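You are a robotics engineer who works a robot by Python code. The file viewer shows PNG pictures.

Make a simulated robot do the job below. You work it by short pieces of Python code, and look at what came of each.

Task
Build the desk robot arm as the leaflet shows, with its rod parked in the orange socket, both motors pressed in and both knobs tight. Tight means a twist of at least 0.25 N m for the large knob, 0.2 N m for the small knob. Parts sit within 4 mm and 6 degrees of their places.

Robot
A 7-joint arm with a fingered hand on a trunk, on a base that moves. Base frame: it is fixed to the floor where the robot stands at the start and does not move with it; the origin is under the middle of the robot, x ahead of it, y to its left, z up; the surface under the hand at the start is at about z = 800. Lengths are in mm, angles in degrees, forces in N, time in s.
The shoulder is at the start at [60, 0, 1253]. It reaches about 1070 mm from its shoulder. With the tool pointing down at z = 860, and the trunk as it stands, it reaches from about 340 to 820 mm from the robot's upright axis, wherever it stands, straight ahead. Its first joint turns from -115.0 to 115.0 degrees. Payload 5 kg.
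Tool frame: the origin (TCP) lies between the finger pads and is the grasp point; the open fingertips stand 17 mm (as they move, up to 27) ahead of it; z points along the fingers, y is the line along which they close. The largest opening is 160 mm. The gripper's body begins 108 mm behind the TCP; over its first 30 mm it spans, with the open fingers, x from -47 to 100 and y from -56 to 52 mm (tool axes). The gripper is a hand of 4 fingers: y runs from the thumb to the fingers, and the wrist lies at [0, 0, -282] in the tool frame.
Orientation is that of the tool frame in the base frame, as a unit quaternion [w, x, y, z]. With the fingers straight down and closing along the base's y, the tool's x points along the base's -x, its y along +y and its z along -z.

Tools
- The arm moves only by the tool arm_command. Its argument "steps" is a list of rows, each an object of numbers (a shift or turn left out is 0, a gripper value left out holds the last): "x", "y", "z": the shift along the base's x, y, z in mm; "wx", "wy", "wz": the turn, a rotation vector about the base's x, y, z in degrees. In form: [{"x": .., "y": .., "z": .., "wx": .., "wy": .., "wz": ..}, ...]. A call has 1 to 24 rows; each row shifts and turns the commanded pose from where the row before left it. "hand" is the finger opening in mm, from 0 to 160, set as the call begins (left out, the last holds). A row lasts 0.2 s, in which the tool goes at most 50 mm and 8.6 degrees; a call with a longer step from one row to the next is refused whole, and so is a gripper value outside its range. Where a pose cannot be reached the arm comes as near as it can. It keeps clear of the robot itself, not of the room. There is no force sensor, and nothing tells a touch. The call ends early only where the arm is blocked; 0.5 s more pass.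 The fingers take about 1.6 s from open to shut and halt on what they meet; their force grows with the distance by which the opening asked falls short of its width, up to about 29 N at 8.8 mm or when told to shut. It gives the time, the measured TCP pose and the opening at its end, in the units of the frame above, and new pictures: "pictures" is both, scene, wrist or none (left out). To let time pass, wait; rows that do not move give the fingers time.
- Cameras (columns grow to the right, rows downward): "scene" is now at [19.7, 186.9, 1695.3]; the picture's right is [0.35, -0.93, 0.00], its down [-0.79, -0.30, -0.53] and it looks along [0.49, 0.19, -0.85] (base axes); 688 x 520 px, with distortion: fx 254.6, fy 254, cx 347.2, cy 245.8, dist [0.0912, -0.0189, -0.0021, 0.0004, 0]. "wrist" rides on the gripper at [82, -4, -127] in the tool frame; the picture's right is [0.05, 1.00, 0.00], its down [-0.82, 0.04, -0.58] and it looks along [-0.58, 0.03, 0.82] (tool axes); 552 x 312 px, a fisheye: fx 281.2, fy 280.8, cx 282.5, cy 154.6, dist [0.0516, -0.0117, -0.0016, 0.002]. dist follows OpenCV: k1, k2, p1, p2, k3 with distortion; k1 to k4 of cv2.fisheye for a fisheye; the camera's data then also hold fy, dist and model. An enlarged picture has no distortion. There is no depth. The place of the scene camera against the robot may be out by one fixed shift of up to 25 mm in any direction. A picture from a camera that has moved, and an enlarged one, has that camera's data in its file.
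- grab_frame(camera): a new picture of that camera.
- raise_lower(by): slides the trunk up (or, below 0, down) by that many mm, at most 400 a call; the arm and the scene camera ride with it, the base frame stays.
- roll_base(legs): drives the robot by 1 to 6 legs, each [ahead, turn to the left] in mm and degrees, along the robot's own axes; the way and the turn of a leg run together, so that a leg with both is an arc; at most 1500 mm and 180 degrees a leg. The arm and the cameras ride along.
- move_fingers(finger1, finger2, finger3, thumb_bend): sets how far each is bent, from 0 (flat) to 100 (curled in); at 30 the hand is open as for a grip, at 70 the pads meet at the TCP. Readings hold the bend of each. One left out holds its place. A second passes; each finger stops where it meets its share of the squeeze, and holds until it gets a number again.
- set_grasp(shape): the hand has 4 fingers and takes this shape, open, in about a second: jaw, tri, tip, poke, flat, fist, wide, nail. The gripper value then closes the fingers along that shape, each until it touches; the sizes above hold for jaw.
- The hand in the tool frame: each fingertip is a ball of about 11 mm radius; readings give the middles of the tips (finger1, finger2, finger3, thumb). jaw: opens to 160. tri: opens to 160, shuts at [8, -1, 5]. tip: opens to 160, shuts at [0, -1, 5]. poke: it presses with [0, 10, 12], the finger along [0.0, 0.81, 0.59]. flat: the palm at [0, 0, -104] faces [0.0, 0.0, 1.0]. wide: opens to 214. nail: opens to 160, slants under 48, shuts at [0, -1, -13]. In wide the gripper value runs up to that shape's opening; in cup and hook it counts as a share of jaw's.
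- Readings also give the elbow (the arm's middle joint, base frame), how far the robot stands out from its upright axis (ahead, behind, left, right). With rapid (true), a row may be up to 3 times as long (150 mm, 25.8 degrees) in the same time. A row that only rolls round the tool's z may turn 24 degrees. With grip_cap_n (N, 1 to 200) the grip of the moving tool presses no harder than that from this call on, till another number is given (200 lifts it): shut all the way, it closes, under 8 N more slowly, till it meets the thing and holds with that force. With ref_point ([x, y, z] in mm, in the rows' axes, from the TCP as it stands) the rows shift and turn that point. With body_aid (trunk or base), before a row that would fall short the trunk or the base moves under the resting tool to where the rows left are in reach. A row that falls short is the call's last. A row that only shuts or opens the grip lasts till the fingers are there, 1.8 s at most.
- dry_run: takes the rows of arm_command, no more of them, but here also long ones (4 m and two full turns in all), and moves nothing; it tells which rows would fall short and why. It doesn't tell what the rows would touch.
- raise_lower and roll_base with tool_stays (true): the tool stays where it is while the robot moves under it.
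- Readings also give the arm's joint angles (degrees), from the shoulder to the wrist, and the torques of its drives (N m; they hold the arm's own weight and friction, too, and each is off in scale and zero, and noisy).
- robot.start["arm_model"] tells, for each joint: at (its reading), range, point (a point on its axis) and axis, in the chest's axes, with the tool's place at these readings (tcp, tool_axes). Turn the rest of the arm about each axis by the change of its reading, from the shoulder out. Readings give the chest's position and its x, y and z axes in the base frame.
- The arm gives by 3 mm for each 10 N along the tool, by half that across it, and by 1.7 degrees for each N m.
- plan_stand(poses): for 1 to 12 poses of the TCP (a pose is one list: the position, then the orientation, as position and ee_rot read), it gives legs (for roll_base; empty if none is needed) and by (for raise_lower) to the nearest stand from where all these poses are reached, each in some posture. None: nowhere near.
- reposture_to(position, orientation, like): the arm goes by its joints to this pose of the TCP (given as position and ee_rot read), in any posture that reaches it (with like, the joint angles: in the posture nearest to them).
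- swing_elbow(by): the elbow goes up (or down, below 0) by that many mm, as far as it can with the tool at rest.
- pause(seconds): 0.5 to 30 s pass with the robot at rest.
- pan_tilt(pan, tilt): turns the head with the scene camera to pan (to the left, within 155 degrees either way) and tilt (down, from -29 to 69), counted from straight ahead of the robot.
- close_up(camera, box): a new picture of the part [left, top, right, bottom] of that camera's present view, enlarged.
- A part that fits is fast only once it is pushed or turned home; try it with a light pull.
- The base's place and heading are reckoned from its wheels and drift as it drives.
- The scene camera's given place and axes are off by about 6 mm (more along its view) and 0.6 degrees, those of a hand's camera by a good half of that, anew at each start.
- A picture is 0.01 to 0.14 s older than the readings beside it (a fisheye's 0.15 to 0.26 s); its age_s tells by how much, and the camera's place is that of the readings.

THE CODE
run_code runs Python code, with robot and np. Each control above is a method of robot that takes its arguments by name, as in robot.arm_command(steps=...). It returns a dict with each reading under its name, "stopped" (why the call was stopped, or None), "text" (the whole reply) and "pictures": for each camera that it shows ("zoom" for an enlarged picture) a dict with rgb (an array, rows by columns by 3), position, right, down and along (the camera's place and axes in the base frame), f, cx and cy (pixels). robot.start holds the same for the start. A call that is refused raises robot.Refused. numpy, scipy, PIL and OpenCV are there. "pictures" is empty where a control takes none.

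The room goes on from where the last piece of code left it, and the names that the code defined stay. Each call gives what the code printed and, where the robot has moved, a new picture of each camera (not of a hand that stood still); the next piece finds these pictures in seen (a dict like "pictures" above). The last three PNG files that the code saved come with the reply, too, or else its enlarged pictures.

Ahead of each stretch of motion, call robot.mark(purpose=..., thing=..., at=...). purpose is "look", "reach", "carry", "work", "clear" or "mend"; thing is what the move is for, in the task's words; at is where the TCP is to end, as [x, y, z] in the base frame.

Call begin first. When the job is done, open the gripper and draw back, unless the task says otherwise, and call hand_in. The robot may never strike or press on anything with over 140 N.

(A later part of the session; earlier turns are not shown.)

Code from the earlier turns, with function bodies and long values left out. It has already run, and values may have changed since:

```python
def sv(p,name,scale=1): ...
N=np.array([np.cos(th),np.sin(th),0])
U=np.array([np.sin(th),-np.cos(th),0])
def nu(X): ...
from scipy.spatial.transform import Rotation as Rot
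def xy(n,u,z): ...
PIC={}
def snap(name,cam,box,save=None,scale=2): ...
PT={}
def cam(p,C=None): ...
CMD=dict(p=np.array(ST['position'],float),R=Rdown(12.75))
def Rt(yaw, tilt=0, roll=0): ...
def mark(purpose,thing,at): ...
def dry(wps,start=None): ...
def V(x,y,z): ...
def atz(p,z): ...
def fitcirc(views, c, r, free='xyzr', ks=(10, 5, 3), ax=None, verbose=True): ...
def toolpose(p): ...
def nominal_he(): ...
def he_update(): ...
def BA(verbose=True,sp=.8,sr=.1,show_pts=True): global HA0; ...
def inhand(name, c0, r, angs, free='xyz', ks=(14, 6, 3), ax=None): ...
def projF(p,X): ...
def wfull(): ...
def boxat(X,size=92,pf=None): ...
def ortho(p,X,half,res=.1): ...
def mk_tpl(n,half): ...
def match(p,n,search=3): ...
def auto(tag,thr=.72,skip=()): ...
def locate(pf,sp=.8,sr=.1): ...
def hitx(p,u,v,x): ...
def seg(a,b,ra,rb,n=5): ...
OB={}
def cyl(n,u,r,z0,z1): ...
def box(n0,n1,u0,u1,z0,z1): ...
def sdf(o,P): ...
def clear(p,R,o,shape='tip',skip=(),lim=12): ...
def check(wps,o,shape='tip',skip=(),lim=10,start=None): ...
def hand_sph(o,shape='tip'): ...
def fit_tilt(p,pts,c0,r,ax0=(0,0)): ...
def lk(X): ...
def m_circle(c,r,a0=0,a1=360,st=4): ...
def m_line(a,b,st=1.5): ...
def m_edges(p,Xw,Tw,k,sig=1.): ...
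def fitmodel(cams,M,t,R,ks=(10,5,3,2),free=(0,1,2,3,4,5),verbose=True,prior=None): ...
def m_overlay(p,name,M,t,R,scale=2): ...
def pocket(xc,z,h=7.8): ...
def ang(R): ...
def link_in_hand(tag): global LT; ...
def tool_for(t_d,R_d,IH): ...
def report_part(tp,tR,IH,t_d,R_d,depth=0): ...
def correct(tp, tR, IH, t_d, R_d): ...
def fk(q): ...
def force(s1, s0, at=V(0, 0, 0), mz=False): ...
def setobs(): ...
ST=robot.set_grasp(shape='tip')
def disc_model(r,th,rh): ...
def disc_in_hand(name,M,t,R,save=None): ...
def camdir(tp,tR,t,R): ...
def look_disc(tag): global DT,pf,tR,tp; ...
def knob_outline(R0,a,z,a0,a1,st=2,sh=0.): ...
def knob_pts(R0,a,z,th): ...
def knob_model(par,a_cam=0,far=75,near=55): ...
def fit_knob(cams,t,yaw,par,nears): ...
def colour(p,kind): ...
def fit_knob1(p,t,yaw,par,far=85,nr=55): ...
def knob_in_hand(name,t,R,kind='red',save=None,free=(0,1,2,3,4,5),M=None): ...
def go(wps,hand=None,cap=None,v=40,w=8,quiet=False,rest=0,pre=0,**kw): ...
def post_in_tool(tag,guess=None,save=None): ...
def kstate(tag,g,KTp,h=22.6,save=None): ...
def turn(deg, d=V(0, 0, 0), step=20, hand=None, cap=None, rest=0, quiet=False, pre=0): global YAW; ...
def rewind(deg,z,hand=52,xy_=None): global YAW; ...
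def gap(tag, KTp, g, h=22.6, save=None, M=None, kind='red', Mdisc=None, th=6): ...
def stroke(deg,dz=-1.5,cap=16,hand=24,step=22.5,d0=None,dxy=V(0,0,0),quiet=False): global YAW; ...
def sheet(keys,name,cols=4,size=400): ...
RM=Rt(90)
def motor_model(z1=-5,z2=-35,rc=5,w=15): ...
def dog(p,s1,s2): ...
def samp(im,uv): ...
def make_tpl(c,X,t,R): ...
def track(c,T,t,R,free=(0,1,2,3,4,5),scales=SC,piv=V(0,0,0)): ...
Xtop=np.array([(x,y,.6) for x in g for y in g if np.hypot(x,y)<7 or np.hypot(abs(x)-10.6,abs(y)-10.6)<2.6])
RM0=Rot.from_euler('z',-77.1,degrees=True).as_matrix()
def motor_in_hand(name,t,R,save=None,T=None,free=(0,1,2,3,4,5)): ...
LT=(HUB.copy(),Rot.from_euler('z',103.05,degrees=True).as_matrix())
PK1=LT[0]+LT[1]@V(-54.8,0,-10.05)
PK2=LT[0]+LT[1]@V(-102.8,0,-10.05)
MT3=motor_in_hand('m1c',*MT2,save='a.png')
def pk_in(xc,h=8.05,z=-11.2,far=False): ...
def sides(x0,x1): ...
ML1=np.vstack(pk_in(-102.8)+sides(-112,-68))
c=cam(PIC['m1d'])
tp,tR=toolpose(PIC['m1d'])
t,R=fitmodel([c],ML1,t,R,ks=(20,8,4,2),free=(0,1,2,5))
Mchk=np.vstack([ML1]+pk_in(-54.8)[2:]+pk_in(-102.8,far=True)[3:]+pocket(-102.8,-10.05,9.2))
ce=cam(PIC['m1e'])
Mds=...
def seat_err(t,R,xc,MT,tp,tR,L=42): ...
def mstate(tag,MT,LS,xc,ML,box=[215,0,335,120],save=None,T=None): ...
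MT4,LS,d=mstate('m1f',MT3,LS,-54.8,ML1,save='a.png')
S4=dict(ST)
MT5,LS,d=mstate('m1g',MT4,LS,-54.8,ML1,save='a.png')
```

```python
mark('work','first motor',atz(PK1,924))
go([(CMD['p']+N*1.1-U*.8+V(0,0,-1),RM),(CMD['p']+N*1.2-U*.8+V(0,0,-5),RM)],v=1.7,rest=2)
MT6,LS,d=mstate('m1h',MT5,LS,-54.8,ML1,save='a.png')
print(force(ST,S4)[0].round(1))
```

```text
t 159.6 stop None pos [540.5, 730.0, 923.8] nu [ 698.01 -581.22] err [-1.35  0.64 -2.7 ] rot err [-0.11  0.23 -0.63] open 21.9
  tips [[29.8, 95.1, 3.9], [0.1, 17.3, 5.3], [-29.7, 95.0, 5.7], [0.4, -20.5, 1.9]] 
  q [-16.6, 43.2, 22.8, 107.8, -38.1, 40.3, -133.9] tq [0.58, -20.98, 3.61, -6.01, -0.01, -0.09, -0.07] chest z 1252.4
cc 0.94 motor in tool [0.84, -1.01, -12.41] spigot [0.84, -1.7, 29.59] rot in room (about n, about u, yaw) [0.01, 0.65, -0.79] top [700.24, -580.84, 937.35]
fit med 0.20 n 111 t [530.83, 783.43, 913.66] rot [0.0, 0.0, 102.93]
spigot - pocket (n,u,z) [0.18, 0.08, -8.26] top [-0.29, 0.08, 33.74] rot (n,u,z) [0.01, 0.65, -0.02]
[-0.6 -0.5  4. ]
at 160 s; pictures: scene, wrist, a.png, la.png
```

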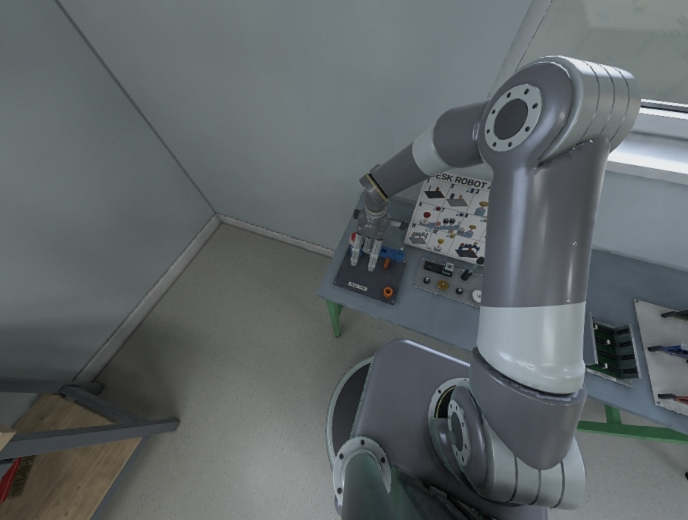

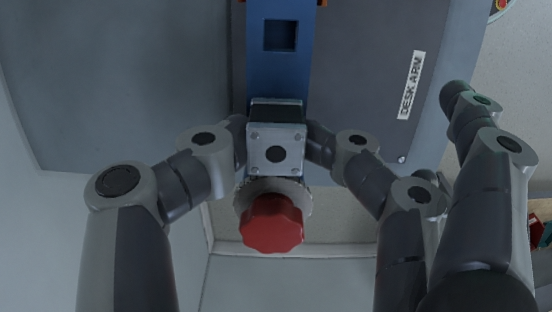

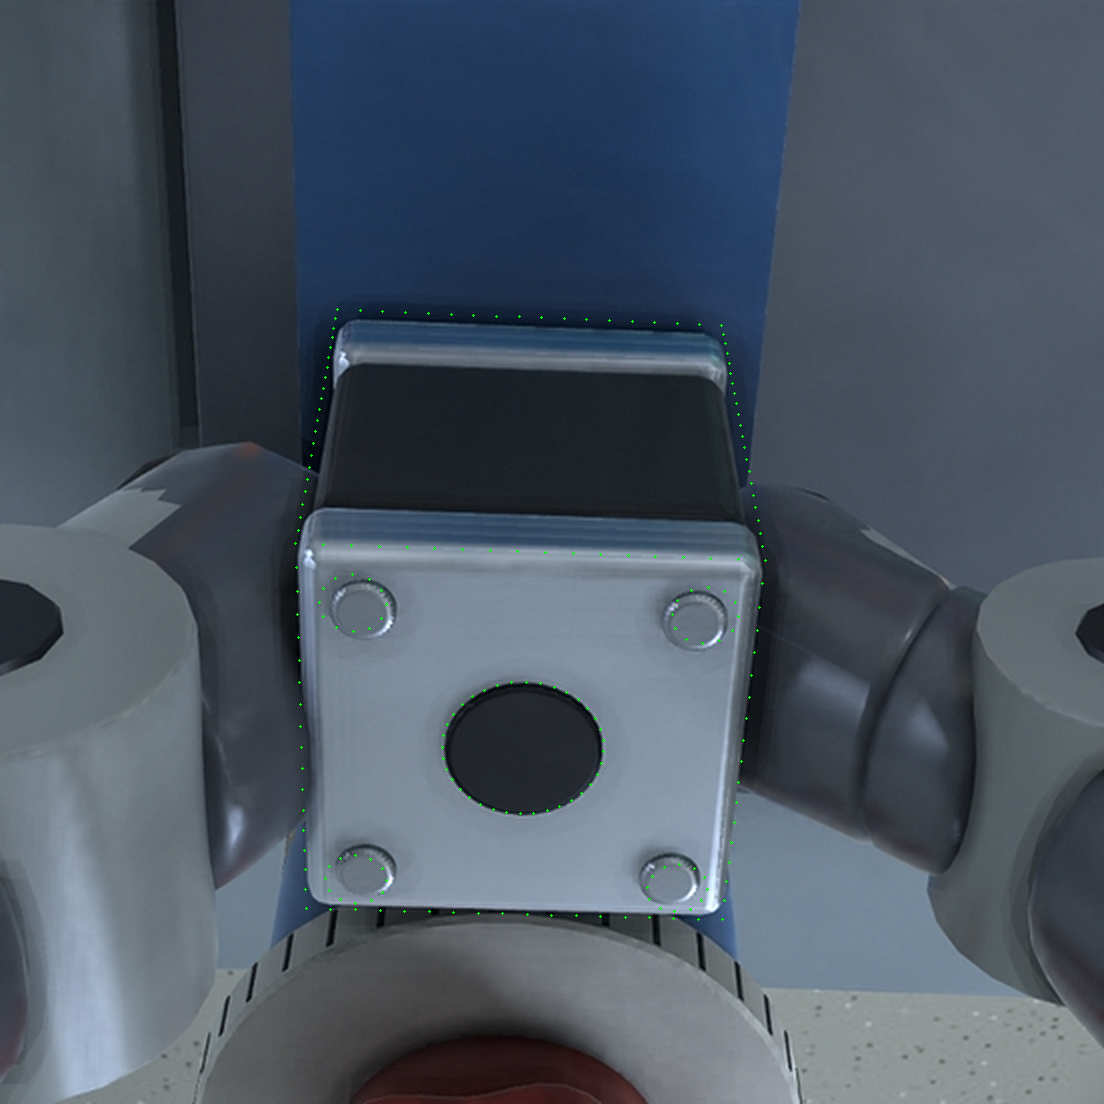

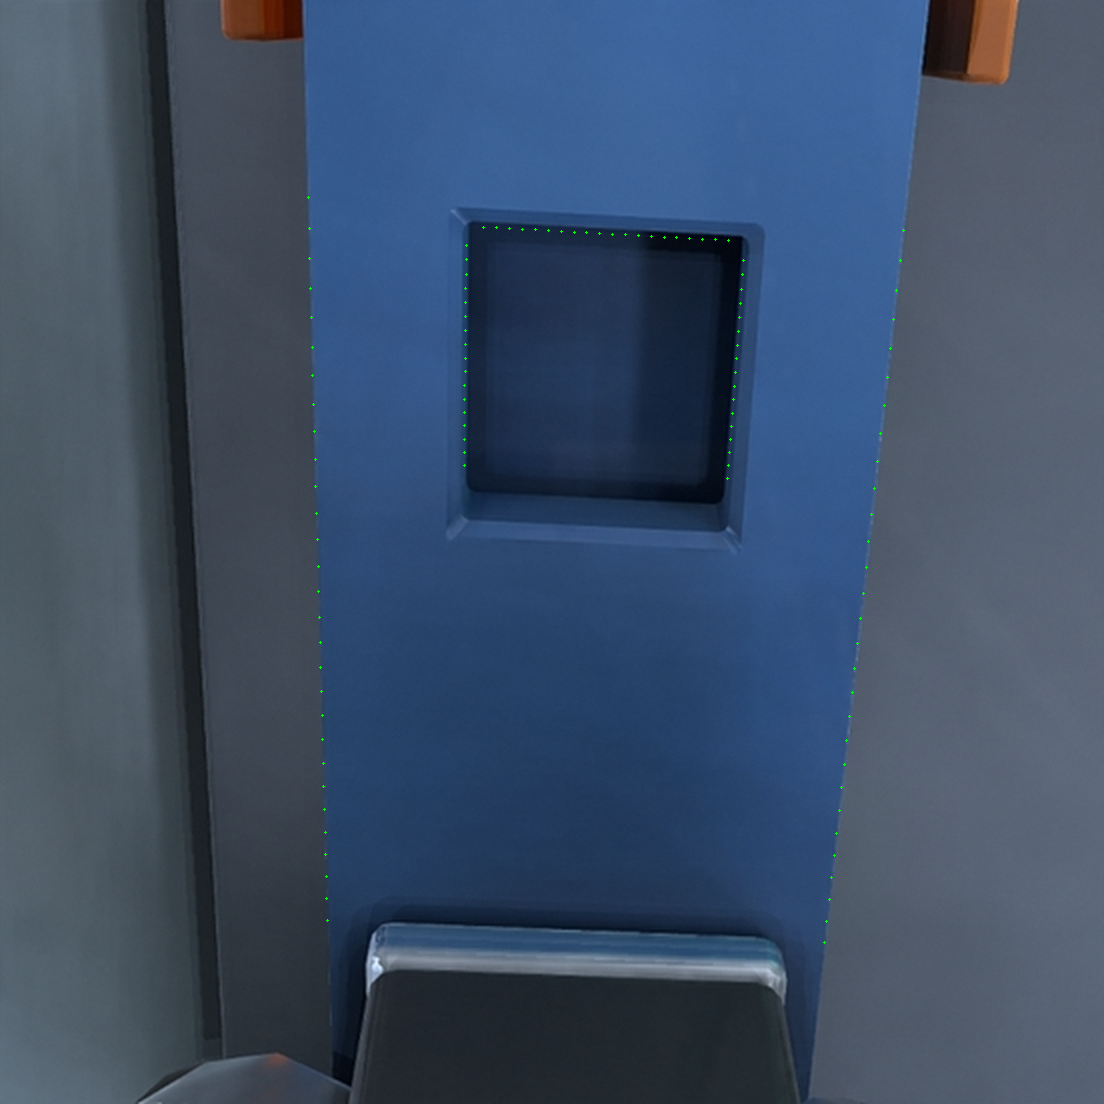

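```python
go([(CMD['p']+N*.2+V(0,0,-8),RM)],v=2,cap=29,rest=2)
MT7,LS,d=mstate('m1i',MT6,LS,-54.8,ML1,save='a.png')
print(force(ST,S4)[0].round(1))
```

```text
t 161.1 stop None pos [542.2, 729.3, 922.6] nu [ 699.5  -580.14] err [ 0.16 -0.11  4.1 ] rot err [ 0.    0.   -0.63] open 22.3
  tips [[29.8, 95.1, 3.9], [-0.7, 16.5, 3.6], [-29.7, 95.0, 5.7], [-0.1, -19.7, 2.4]] 
  q [-16.7, 43.4, 22.7, 107.7, -38.2, 40.0, -133.6] tq [-0.64, -15.2, 2.16, -4.04, -0.22, -0.92, 0.03] chest z 1253.5
cc 0.93 motor in tool [0.92, -0.9, -13.51] spigot [0.98, -1.44, 28.49] rot in room (about n, about u, yaw) [-0.03, 0.76, -0.73] top [700.05, -580.39, 936.59]
fit med 0.20 n 111 t [530.75, 782.92, 912.91] rot [0.0, 0.0, 103.0]
spigot - pocket (n,u,z) [0.19, 0.09, -8.27] top [-0.37, 0.06, 33.73] rot (n,u,z) [-0.04, 0.76, -0.04]
[-2.4 -3.1 18.8]
at 161 s; pictures: scene, wrist, a.png, la.png
```

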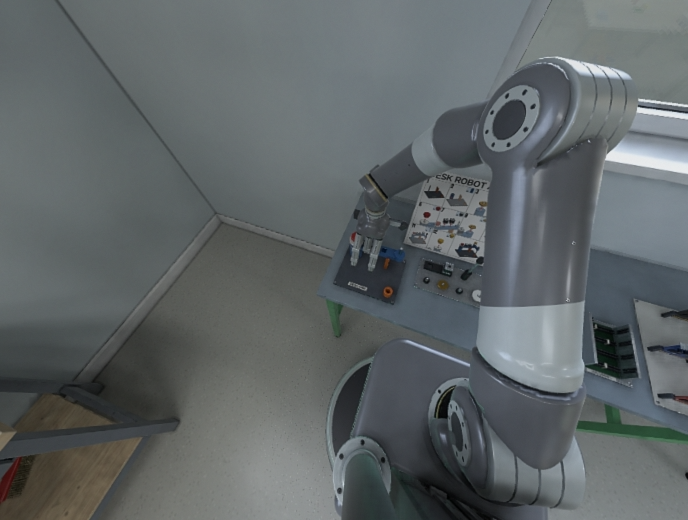

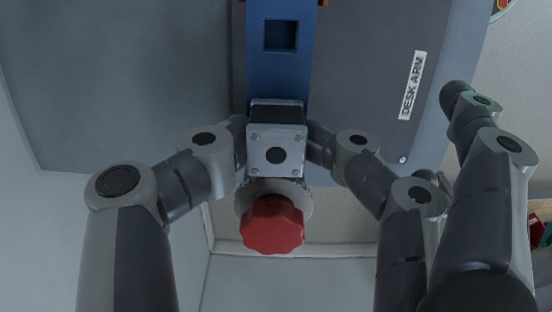

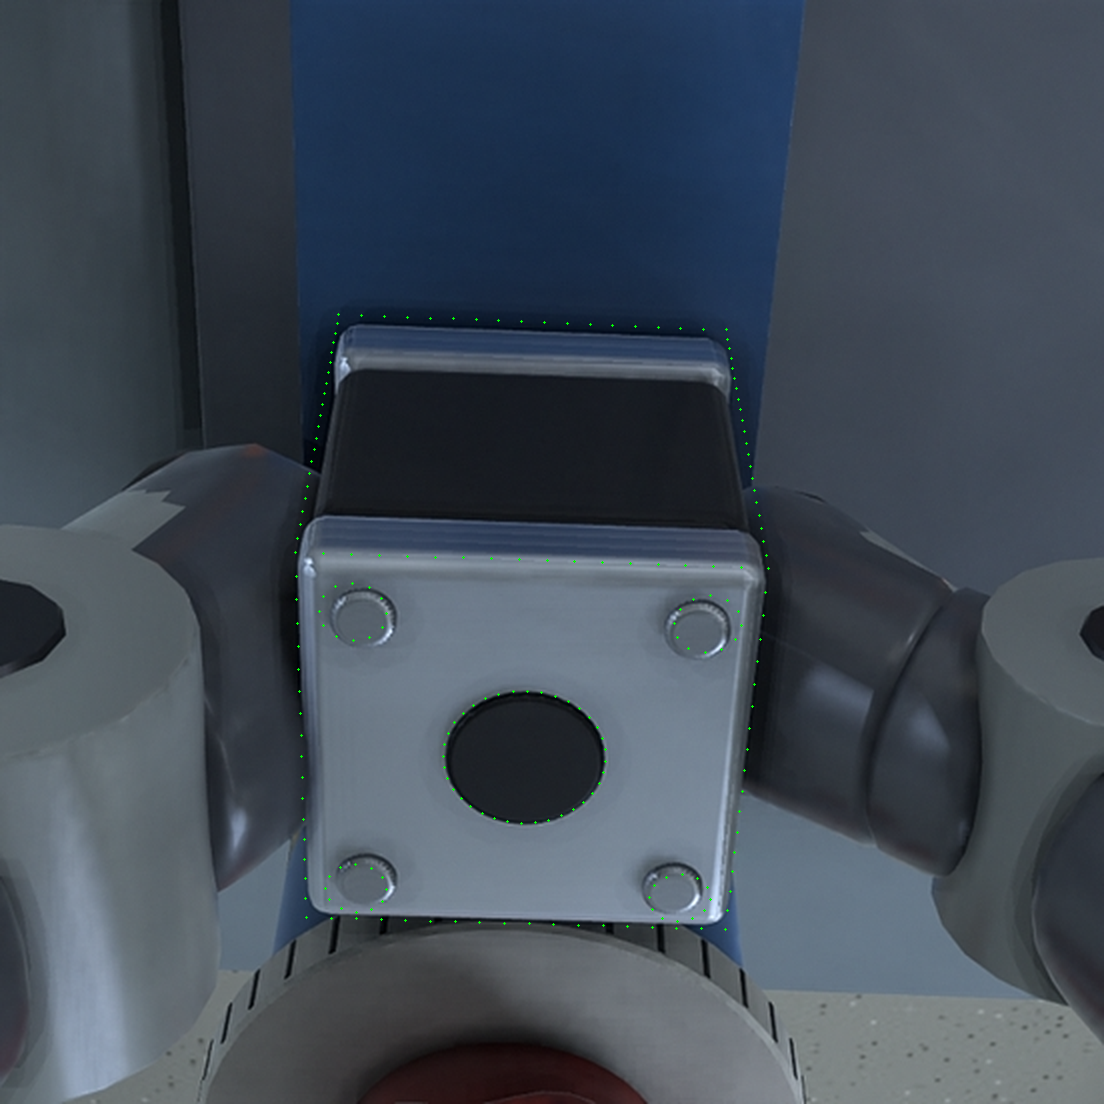

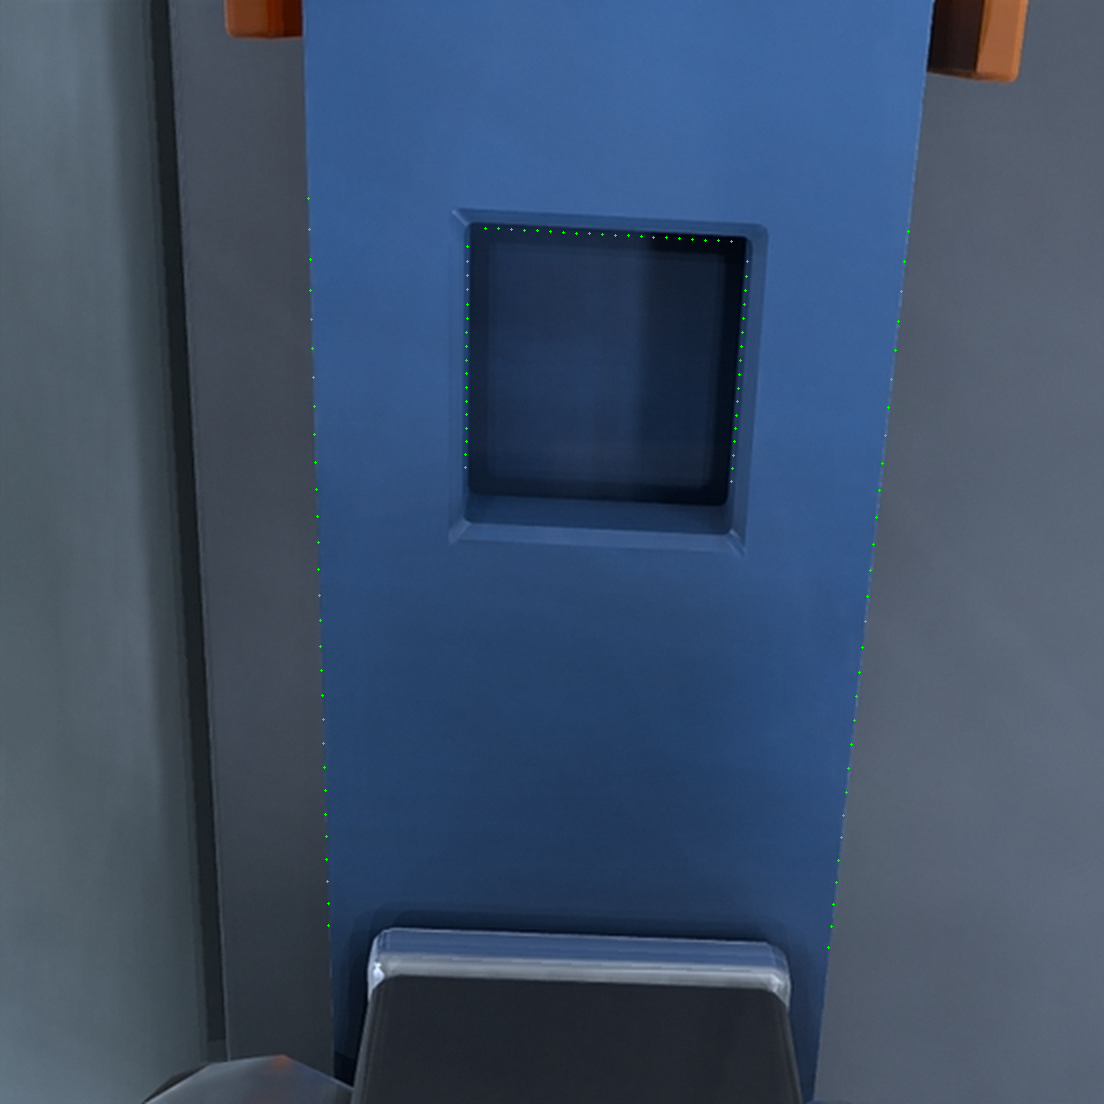

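```python
go([(CMD['p']+V(0,0,11),RM)],v=3.7,rest=2)
MT8,LS,d=mstate('m1j',MT7,LS,-54.8,ML1)
print(force(ST,S4)[0].round(1))
```

```text
t 162.6 stop None pos [541.7, 729.5, 925.7] nu [ 699.06 -580.45] err [-0.34  0.09 -3.8 ] rot err [-0.11  0.23 -0.46] open 20.3
  tips [[29.8, 95.1, 3.9], [-0.2, 16.6, 5.7], [-29.7, 95.0, 5.7], [-0.7, -21.4, 3.1]] 
  q [-16.4, 43.1, 22.9, 107.9, -38.2, 40.3, -133.9] tq [2.01, -24.28, 2.88, -7.11, -0.42, 0.12, -0.06] chest z 1252.3
cc 0.93 motor in tool [0.78, -1.39, -11.81] spigot [0.73, -1.63, 30.19] rot in room (about n, about u, yaw) [0.04, 0.18, -0.7] top [701.62, -580.82, 936.97]
fit med 0.21 n 110 t [531.84, 783.68, 913.27] rot [0.0, 0.0, 103.01]
spigot - pocket (n,u,z) [0.09, 0.07, -8.25] top [-0.04, 0.1, 33.75] rot (n,u,z) [0.04, 0.18, -0.01]
[-2.1  1.6 -2. ]
at 163 s; pictures: scene, wrist, 624_zoom.png, 625_zoom.png
```

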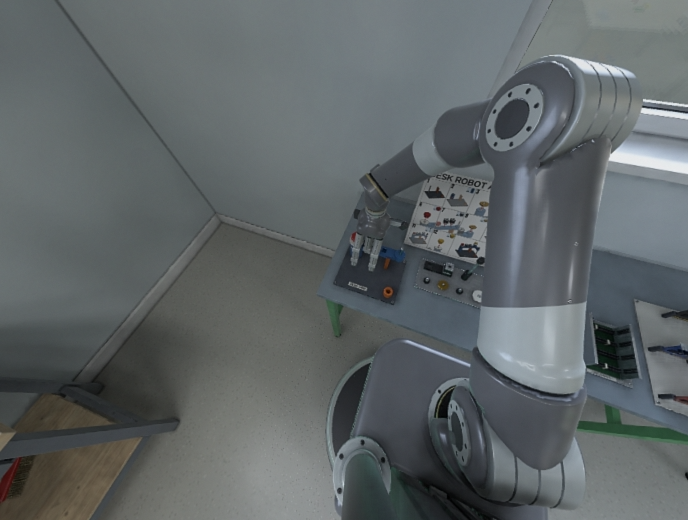

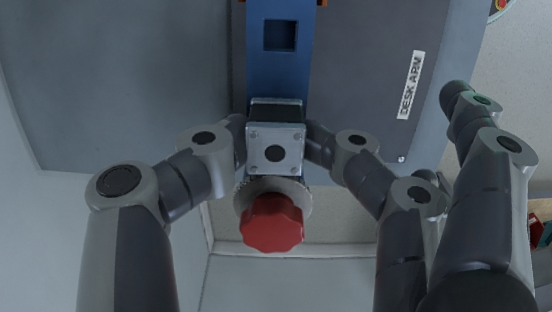

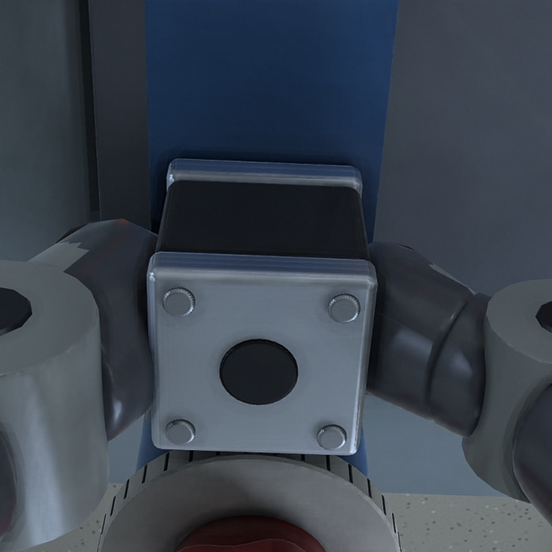

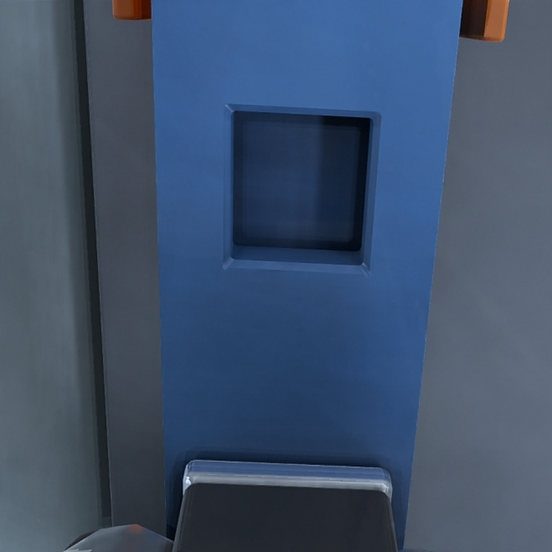

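```python
go([(CMD['p']+V(0,0,2.5),RM)],v=2.5,rest=2)
MT9,LS,d=mstate('m1k',MT8,LS,-54.8,ML1)
print(force(ST,S4)[0].round(1))
```

```text
t 163.7 stop None pos [542.1, 729.8, 925.2] nu [ 699.52 -580.65] err [ 0.06  0.39 -6.8 ] rot err [-0.11  0.23 -0.46] open 18.7
  tips [[29.8, 95.1, 3.9], [-0.2, 16.6, 5.7], [-29.7, 95.0, 5.7], [-0.7, -21.4, 3.1]] 
  q [-16.3, 42.9, 23.0, 108.0, -38.1, 40.5, -134.0] tq [0.86, -26.02, 3.16, -7.94, -0.44, 0.14, 0.03] chest z 1252.3
cc 0.93 motor in tool [0.74, -1.46, -10.93] spigot [0.66, -1.73, 31.07] rot in room (about n, about u, yaw) [-0.03, 0.2, -0.73] top [699.45, -580.14, 937.24]
fit med 0.20 n 112 t [529.93, 782.48, 913.61] rot [0.0, 0.0, 103.0]
spigot - pocket (n,u,z) [0.09, 0.09, -8.32] top [-0.05, 0.07, 33.68] rot (n,u,z) [-0.03, 0.2, -0.02]
[-2.   1.5 -5.6]
at 164 s; pictures: scene, wrist, 628_zoom.png, 629_zoom.png
```

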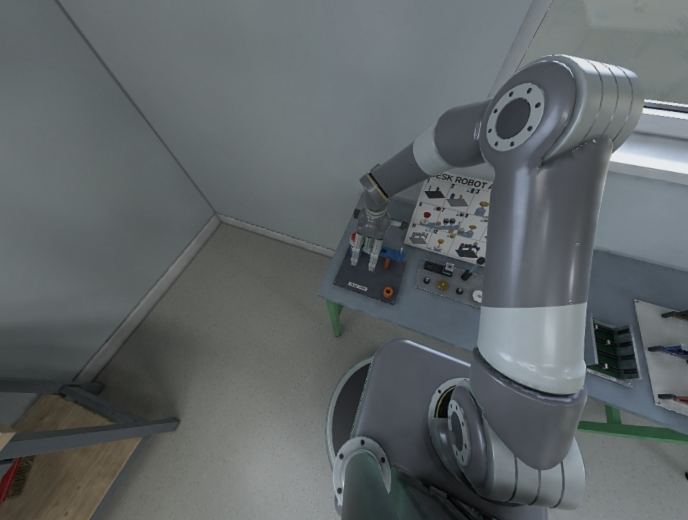

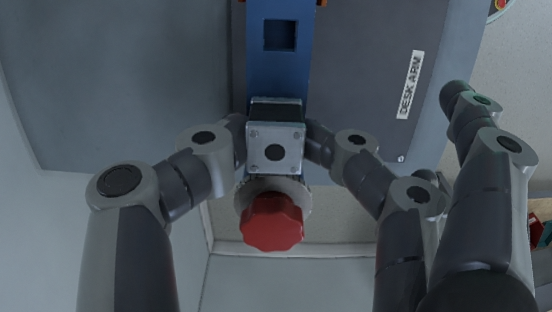

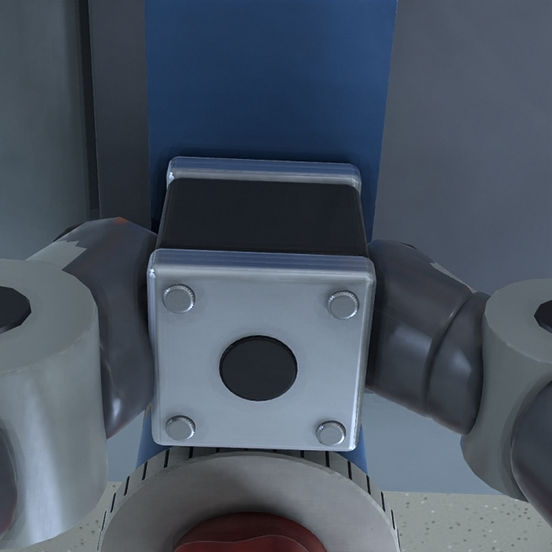

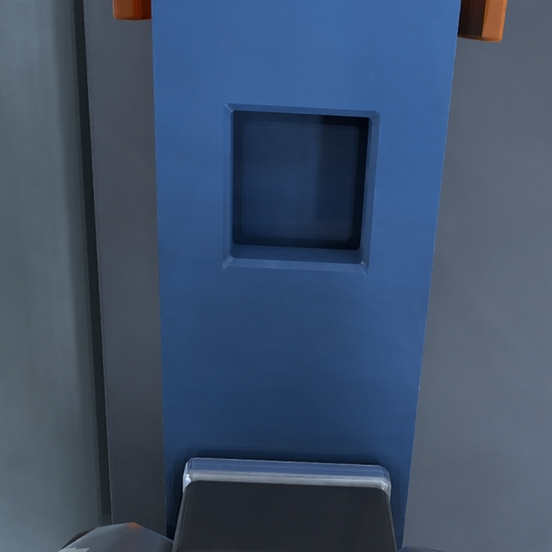

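```python
OB['m1']=('b',686,714,-593.5,-565,903,938)
OB['m2']=('b',729,757,-308,-280,817,852)
RM2=Rt(89.7,-13)
m2=PT['m2']; OFF=V(-.3,.6,-2.5)
g2=atz(m2,836)-RM2@V(0,0,5)-OFF
pA=atz(CMD['p'],972)
wpsA=[(pA,RM)]
wpsB=[(xy(712,-530,996),Rt(90,-3)),(xy(738,-410,992),Rt(90,-10)),(xy(742.5,-320,945),RM2),(g2+V(0,0,45)-U*4,RM2),(g2,RM2,16)]
check(wpsA,50,'tip',lim=10)
check(wpsB,50,'tip',lim=22,start=wpsA[0])
dry(wpsA+wpsB); print(nu(g2))
```

```text
clearance {}
clearance {('f2', 'pin'): (20.5, [725.0, -469.0, 994.0]), ('thumb', 'm2'): (11.1, [743.0, -295.0, 855.0]), ('f2', 'm2'): (10.9, [743.0, -295.0, 855.0]), ('f2', 'brassS'): (8.4, [743.0, -294.0, 843.0]), ('thumb', 'block'): (15.8, [743.0, -294.0, 843.0]), ('f2', 'block'): (15.0, [743.0, -294.0, 843.0]), ('f2', 'peg2'): (13.2, [743.0, -294.0, 843.0]), ('f2', 'peg2s'): (15.3, [743.0, -294.0, 843.0]), ('f3', 'tray'): (14.2, [743.0, -294.0, 843.0]), ('f3', 'brassS'): (14.7, [743.0, -294.0, 843.0]), ('thumb', 'tray'): (20.7, [743.0, -294.0, 843.0]), ('f2', 'tray'): (19.5, [743.0, -294.0, 843.0]), ('f3', 'table'): (19.2, [743.0, -294.0, 843.0]), ('cam', 'rodhead'): (17.9, [743.0, -294.0, 843.0])}
every row is in reach
fingertips at the last pose, as now bent (base frame): [[566.0, 412.0, 842.0], [635.0, 458.0, 835.0], [552.0, 469.0, 828.0], [672.0, 467.0, 837.0]]
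[ 743.1 -294.2  843.4]
at 164 s; pictures: scene, wrist
```

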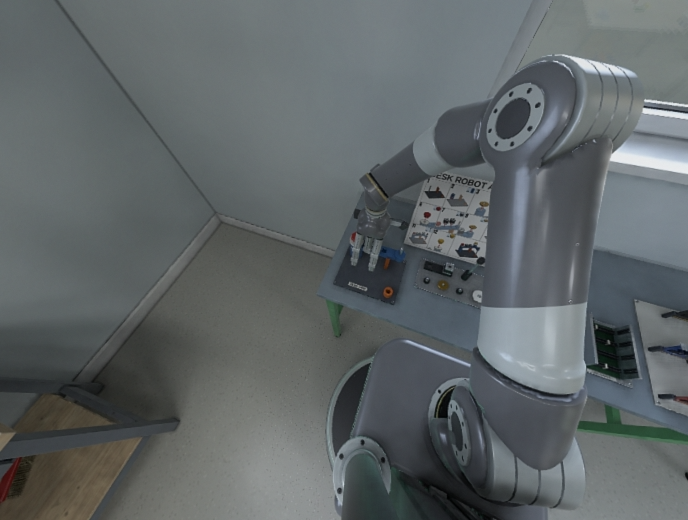

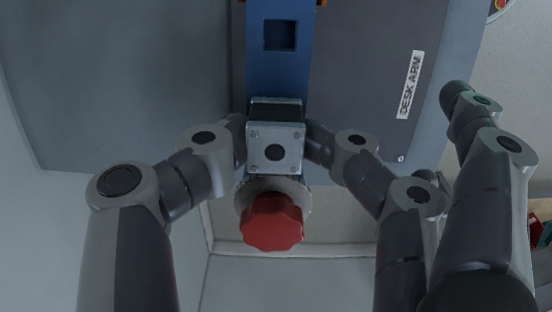

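```python
mark('clear','first motor',pA)
go(wpsA,hand=50,v=22,pre=1,quiet=True)
mark('reach','second motor',g2+OFF)
go(wpsB,v=40,rest=2)
pf=wfull(); sv(pf,'w.png',2)
snap('m2a','wrist',[210,60,350,200])
pf=auto('m2a',skip=('m1',)); tp,tR=locate(pf)
c0=cam(PIC['m2a'])
cc,rr=fitcirc([(c0,np.arange(0,360,6))],atz(PT['m2'],851.9),5.07,'xy',ks=(20,10,5,3))
MU0=motor_in_hand('m2a',tR.T@(atz(cc,851.3)-tp),tR.T@RM0,save='a.png')
```

```text
t 168.8 stop None pos [652.9, 462.2, 839.3] nu [ 743.79 -294.42] err [ 0.65  0.36 -4.07] rot err [ 0.1  -0.13 -0.31] open 50.0
  tips [[30.3, 123.4, -14.3], [-0.1, 35.1, 6.1], [-30.0, 123.8, -15.6], [-0.2, -36.5, 4.2]] 
  q [-3.9, 49.7, 6.0, 112.2, -50.4, 30.4, -140.3] tq [-0.71, -23.41, 1.09, -4.3, -0.23, 0.16, 0.02] chest z 1254.1
m2a [('m2', 0.99)]
locate [1.57, 0.28, -0.01, -0.0, 0.0, 0.0] rms 0.09 tool [653.8 462.3 839.4] tool-cmd [ 1.5  0.5 -4. ] rot [-0.0, 0.03, -0.51]
circle [652.18, 461.41, 851.9] nu [742.91, -293.82] r 5.07 med res 0.56 n 60
cc 0.73 motor in tool [2.38, 1.73, -10.14] spigot [-7.5, 1.54, 30.69] rot in room (about n, about u, yaw) [0.6, 0.23, -0.94] top [742.93, -294.33, 849.82]
at 169 s; pictures: scene, wrist, w.png, a.png
```

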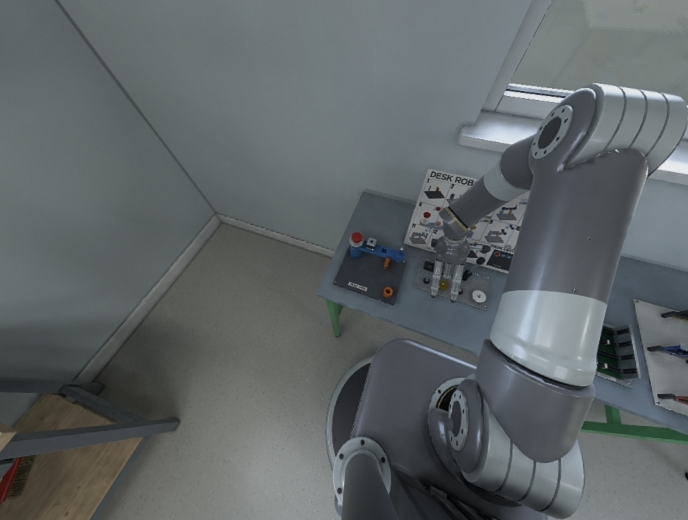

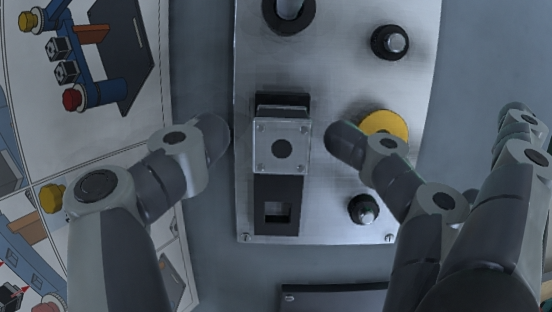

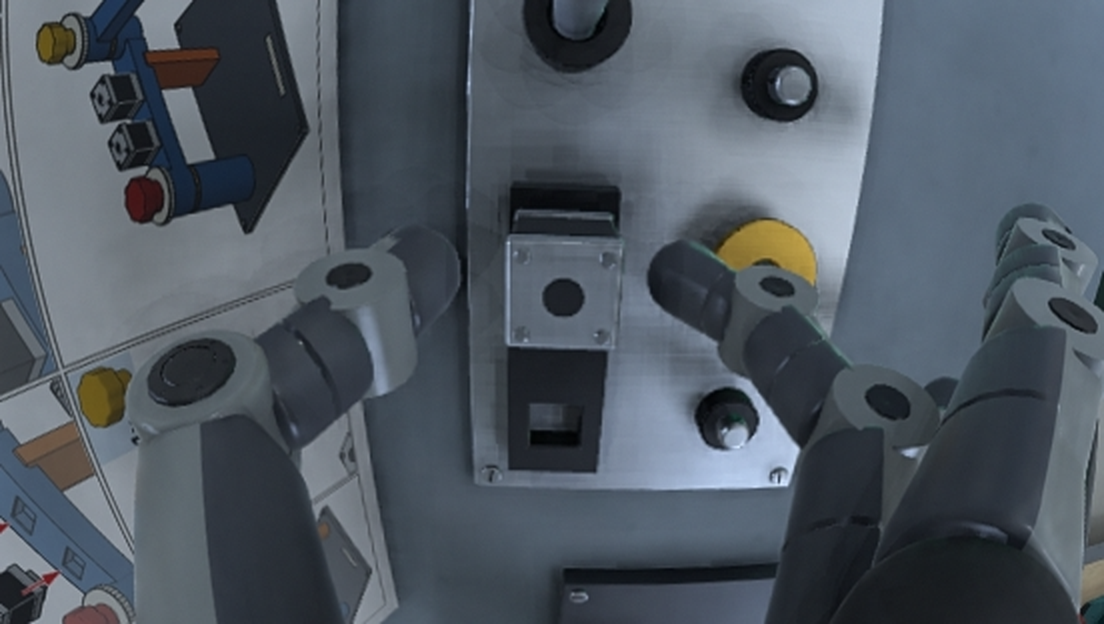

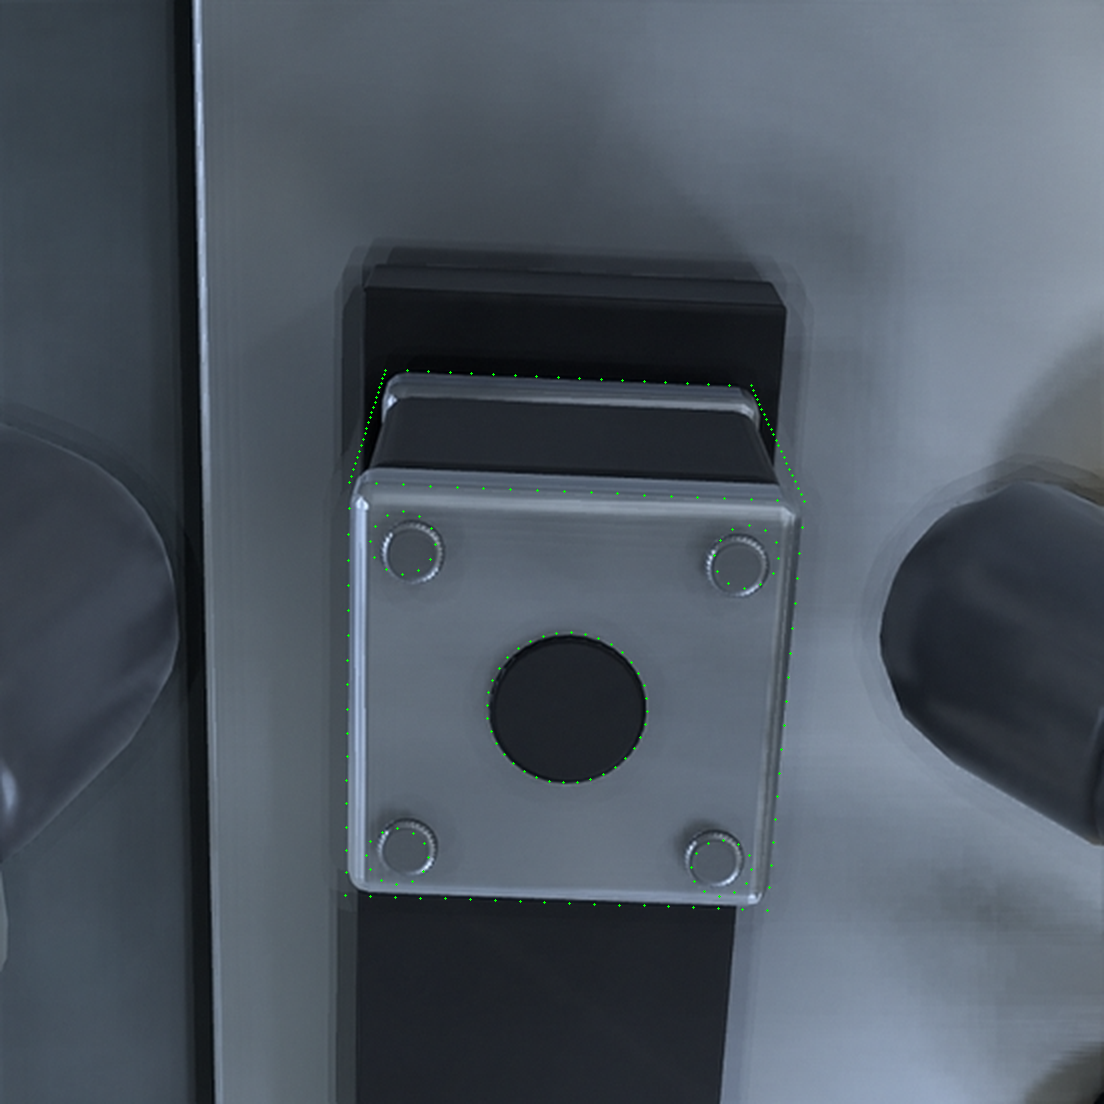

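```python
tU0=tp+tR@MU0[0]; RU0=Rot.from_euler('z',-76.3-.94,degrees=True).as_matrix()
Xs2=np.array([(13.8,y,z) for y in np.arange(-13.6,13.7,.3) for z in np.r_[np.arange(-9,-2,.5),np.arange(-33,-24,.5)]])
TM2=make_tpl(c0,np.vstack([Xtop,Xs2]),tU0,RU0)
MU0=(tR.T@(tU0-tp),tR.T@RU0)
go([(CMD['p']-N*1.2,RM2)],hand=15,cap=22,rest=3,quiet=True)
mark('carry','second motor',atz(PK2,925))
go([(CMD['p']+V(0,0,12),RM2,6),(CMD['p']+V(0,0,32),RM2,12)],rest=2)
snap('m2b','wrist',[210,60,350,200])
MU1=motor_in_hand('m2b',MU0[0]+V(0,-2,0),MU0[1],save='b.png',T=TM2)
```

```text
t 171.3 stop None pos [651.5, 462.8, 870.9] nu [ 742.57 -295.33] err [ 0.41  1.24 -4.47] rot err [ 0.17 -0.04 -0.31] open 25.6
  tips [[30.2, 94.5, 4.2], [0.1, 19.4, 4.1], [-30.5, 94.5, 4.2], [0.3, -24.6, 3.0]] 
  q [-2.4, 45.4, 7.9, 114.0, -49.6, 33.4, -143.1] tq [0.19, -22.61, 1.55, -5.15, -0.19, 0.34, -0.11] chest z 1254.0
cc 0.94 motor in tool [2.59, -1.73, -11.36] spigot [-6.78, -1.76, 29.58] rot in room (about n, about u, yaw) [-0.02, 0.14, -0.69] top [743.49, -296.12, 883.34]
at 171 s; pictures: scene, wrist, b.png
```

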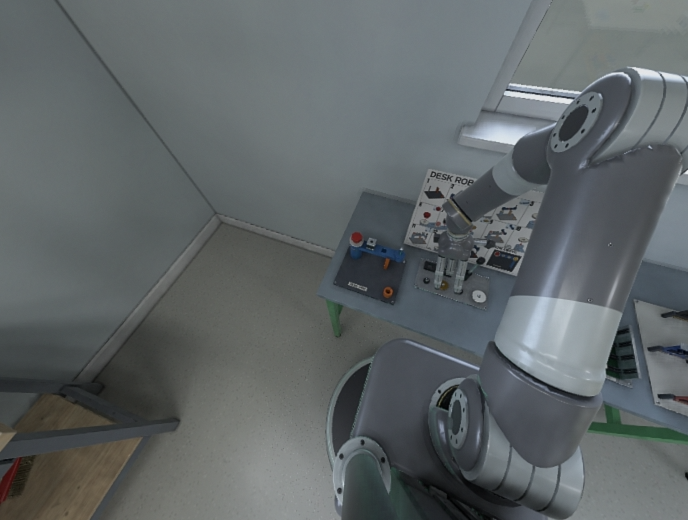

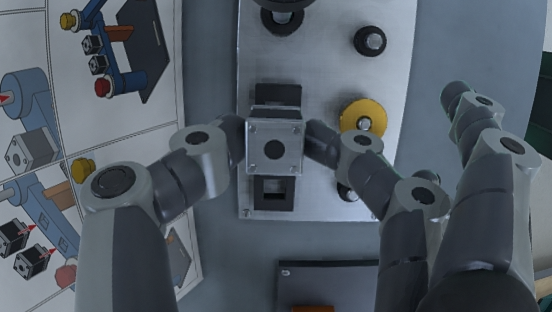

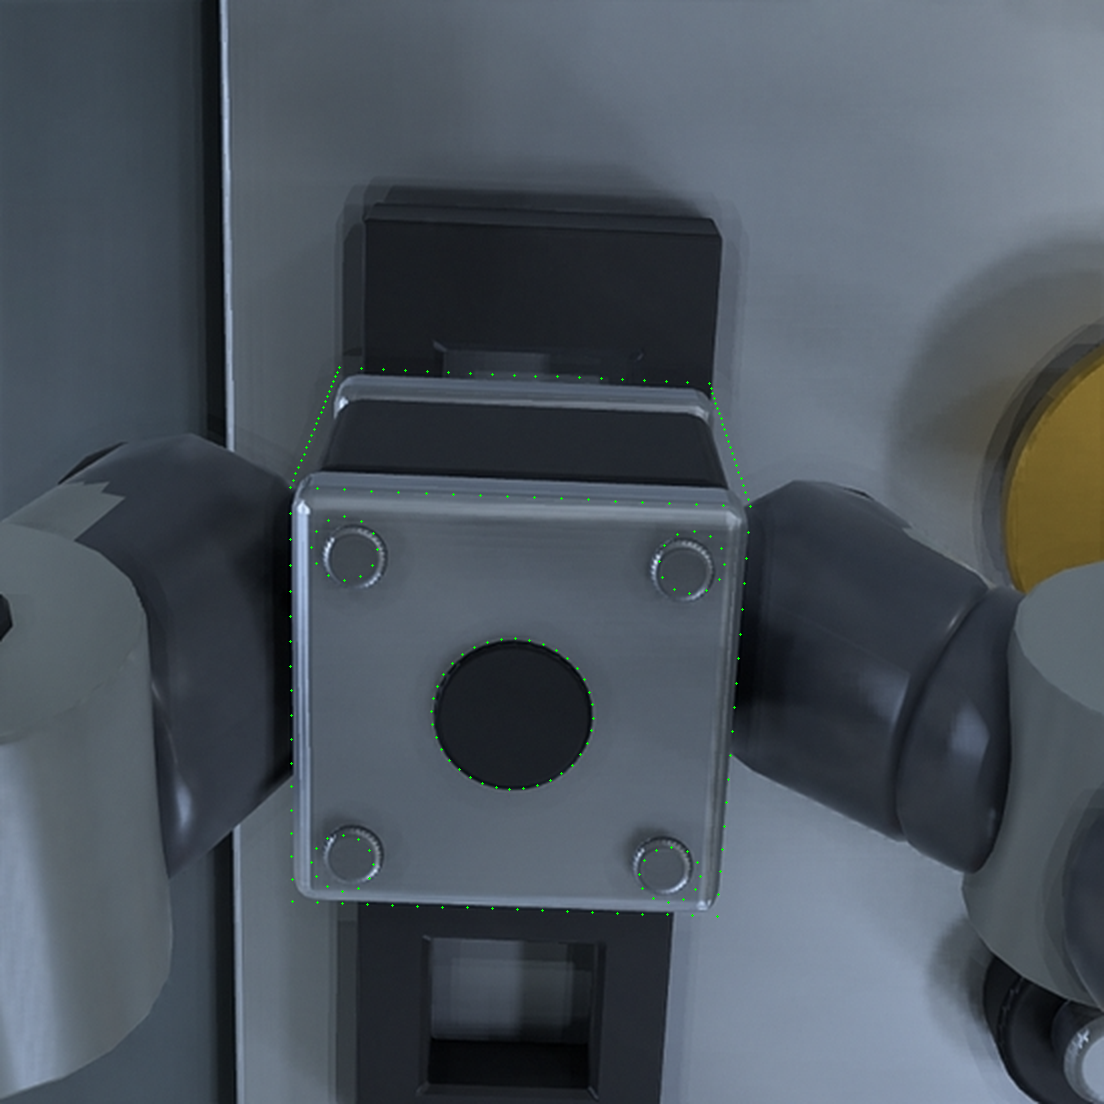

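```python
OB.pop('m2',None)
OFF=V(.3,.8,-3.3)
tgt=PK2+V(0,0,47)-RM2@MU1[0]-OFF
wps=[(xy(742,-305,945),RM2),(xy(738,-370,998),RM2),(xy(722,-480,1004),RM2),(atz(tgt,985)+N*3,RM2),(tgt,RM2,16)]
check(wps,26,'tip',lim=20)
go(wps,v=36,rest=2)
pf=wfull(); sv(pf,'w.png',2)
snap('m2c','wrist',[210,60,350,200]); MU2=motor_in_hand('m2c',*MU1,save='a.png',T=TM2)
snap('m2d','wrist',[215,0,335,120],'b.png')
snap('m2e','wrist',[225,150,325,250])
```

```text
clearance {}
t 174.6 stop None pos [549.7, 679.9, 937.5] nu [ 695.09 -530.37] err [-2.08 -0.67 -4.15] rot err [ 0.1  -0.13 -0.31] open 25.6
  tips [[30.2, 94.5, 4.2], [0.1, 19.4, 4.1], [-30.5, 94.5, 4.2], [-0.1, -24.5, 2.6]] 
  q [-22.2, 41.7, 17.5, 107.3, -45.9, 52.5, -132.4] tq [0.04, -23.73, 2.92, -6.57, -0.1, 0.39, -0.08] chest z 1250.9
cc 0.95 motor in tool [2.57, -1.7, -11.34] spigot [-6.78, -1.83, 29.6] rot in room (about n, about u, yaw) [-0.18, 0.32, -0.67] top [697.29, -529.64, 948.49]
at 175 s; pictures: scene, wrist, w.png, a.png, b.png
```

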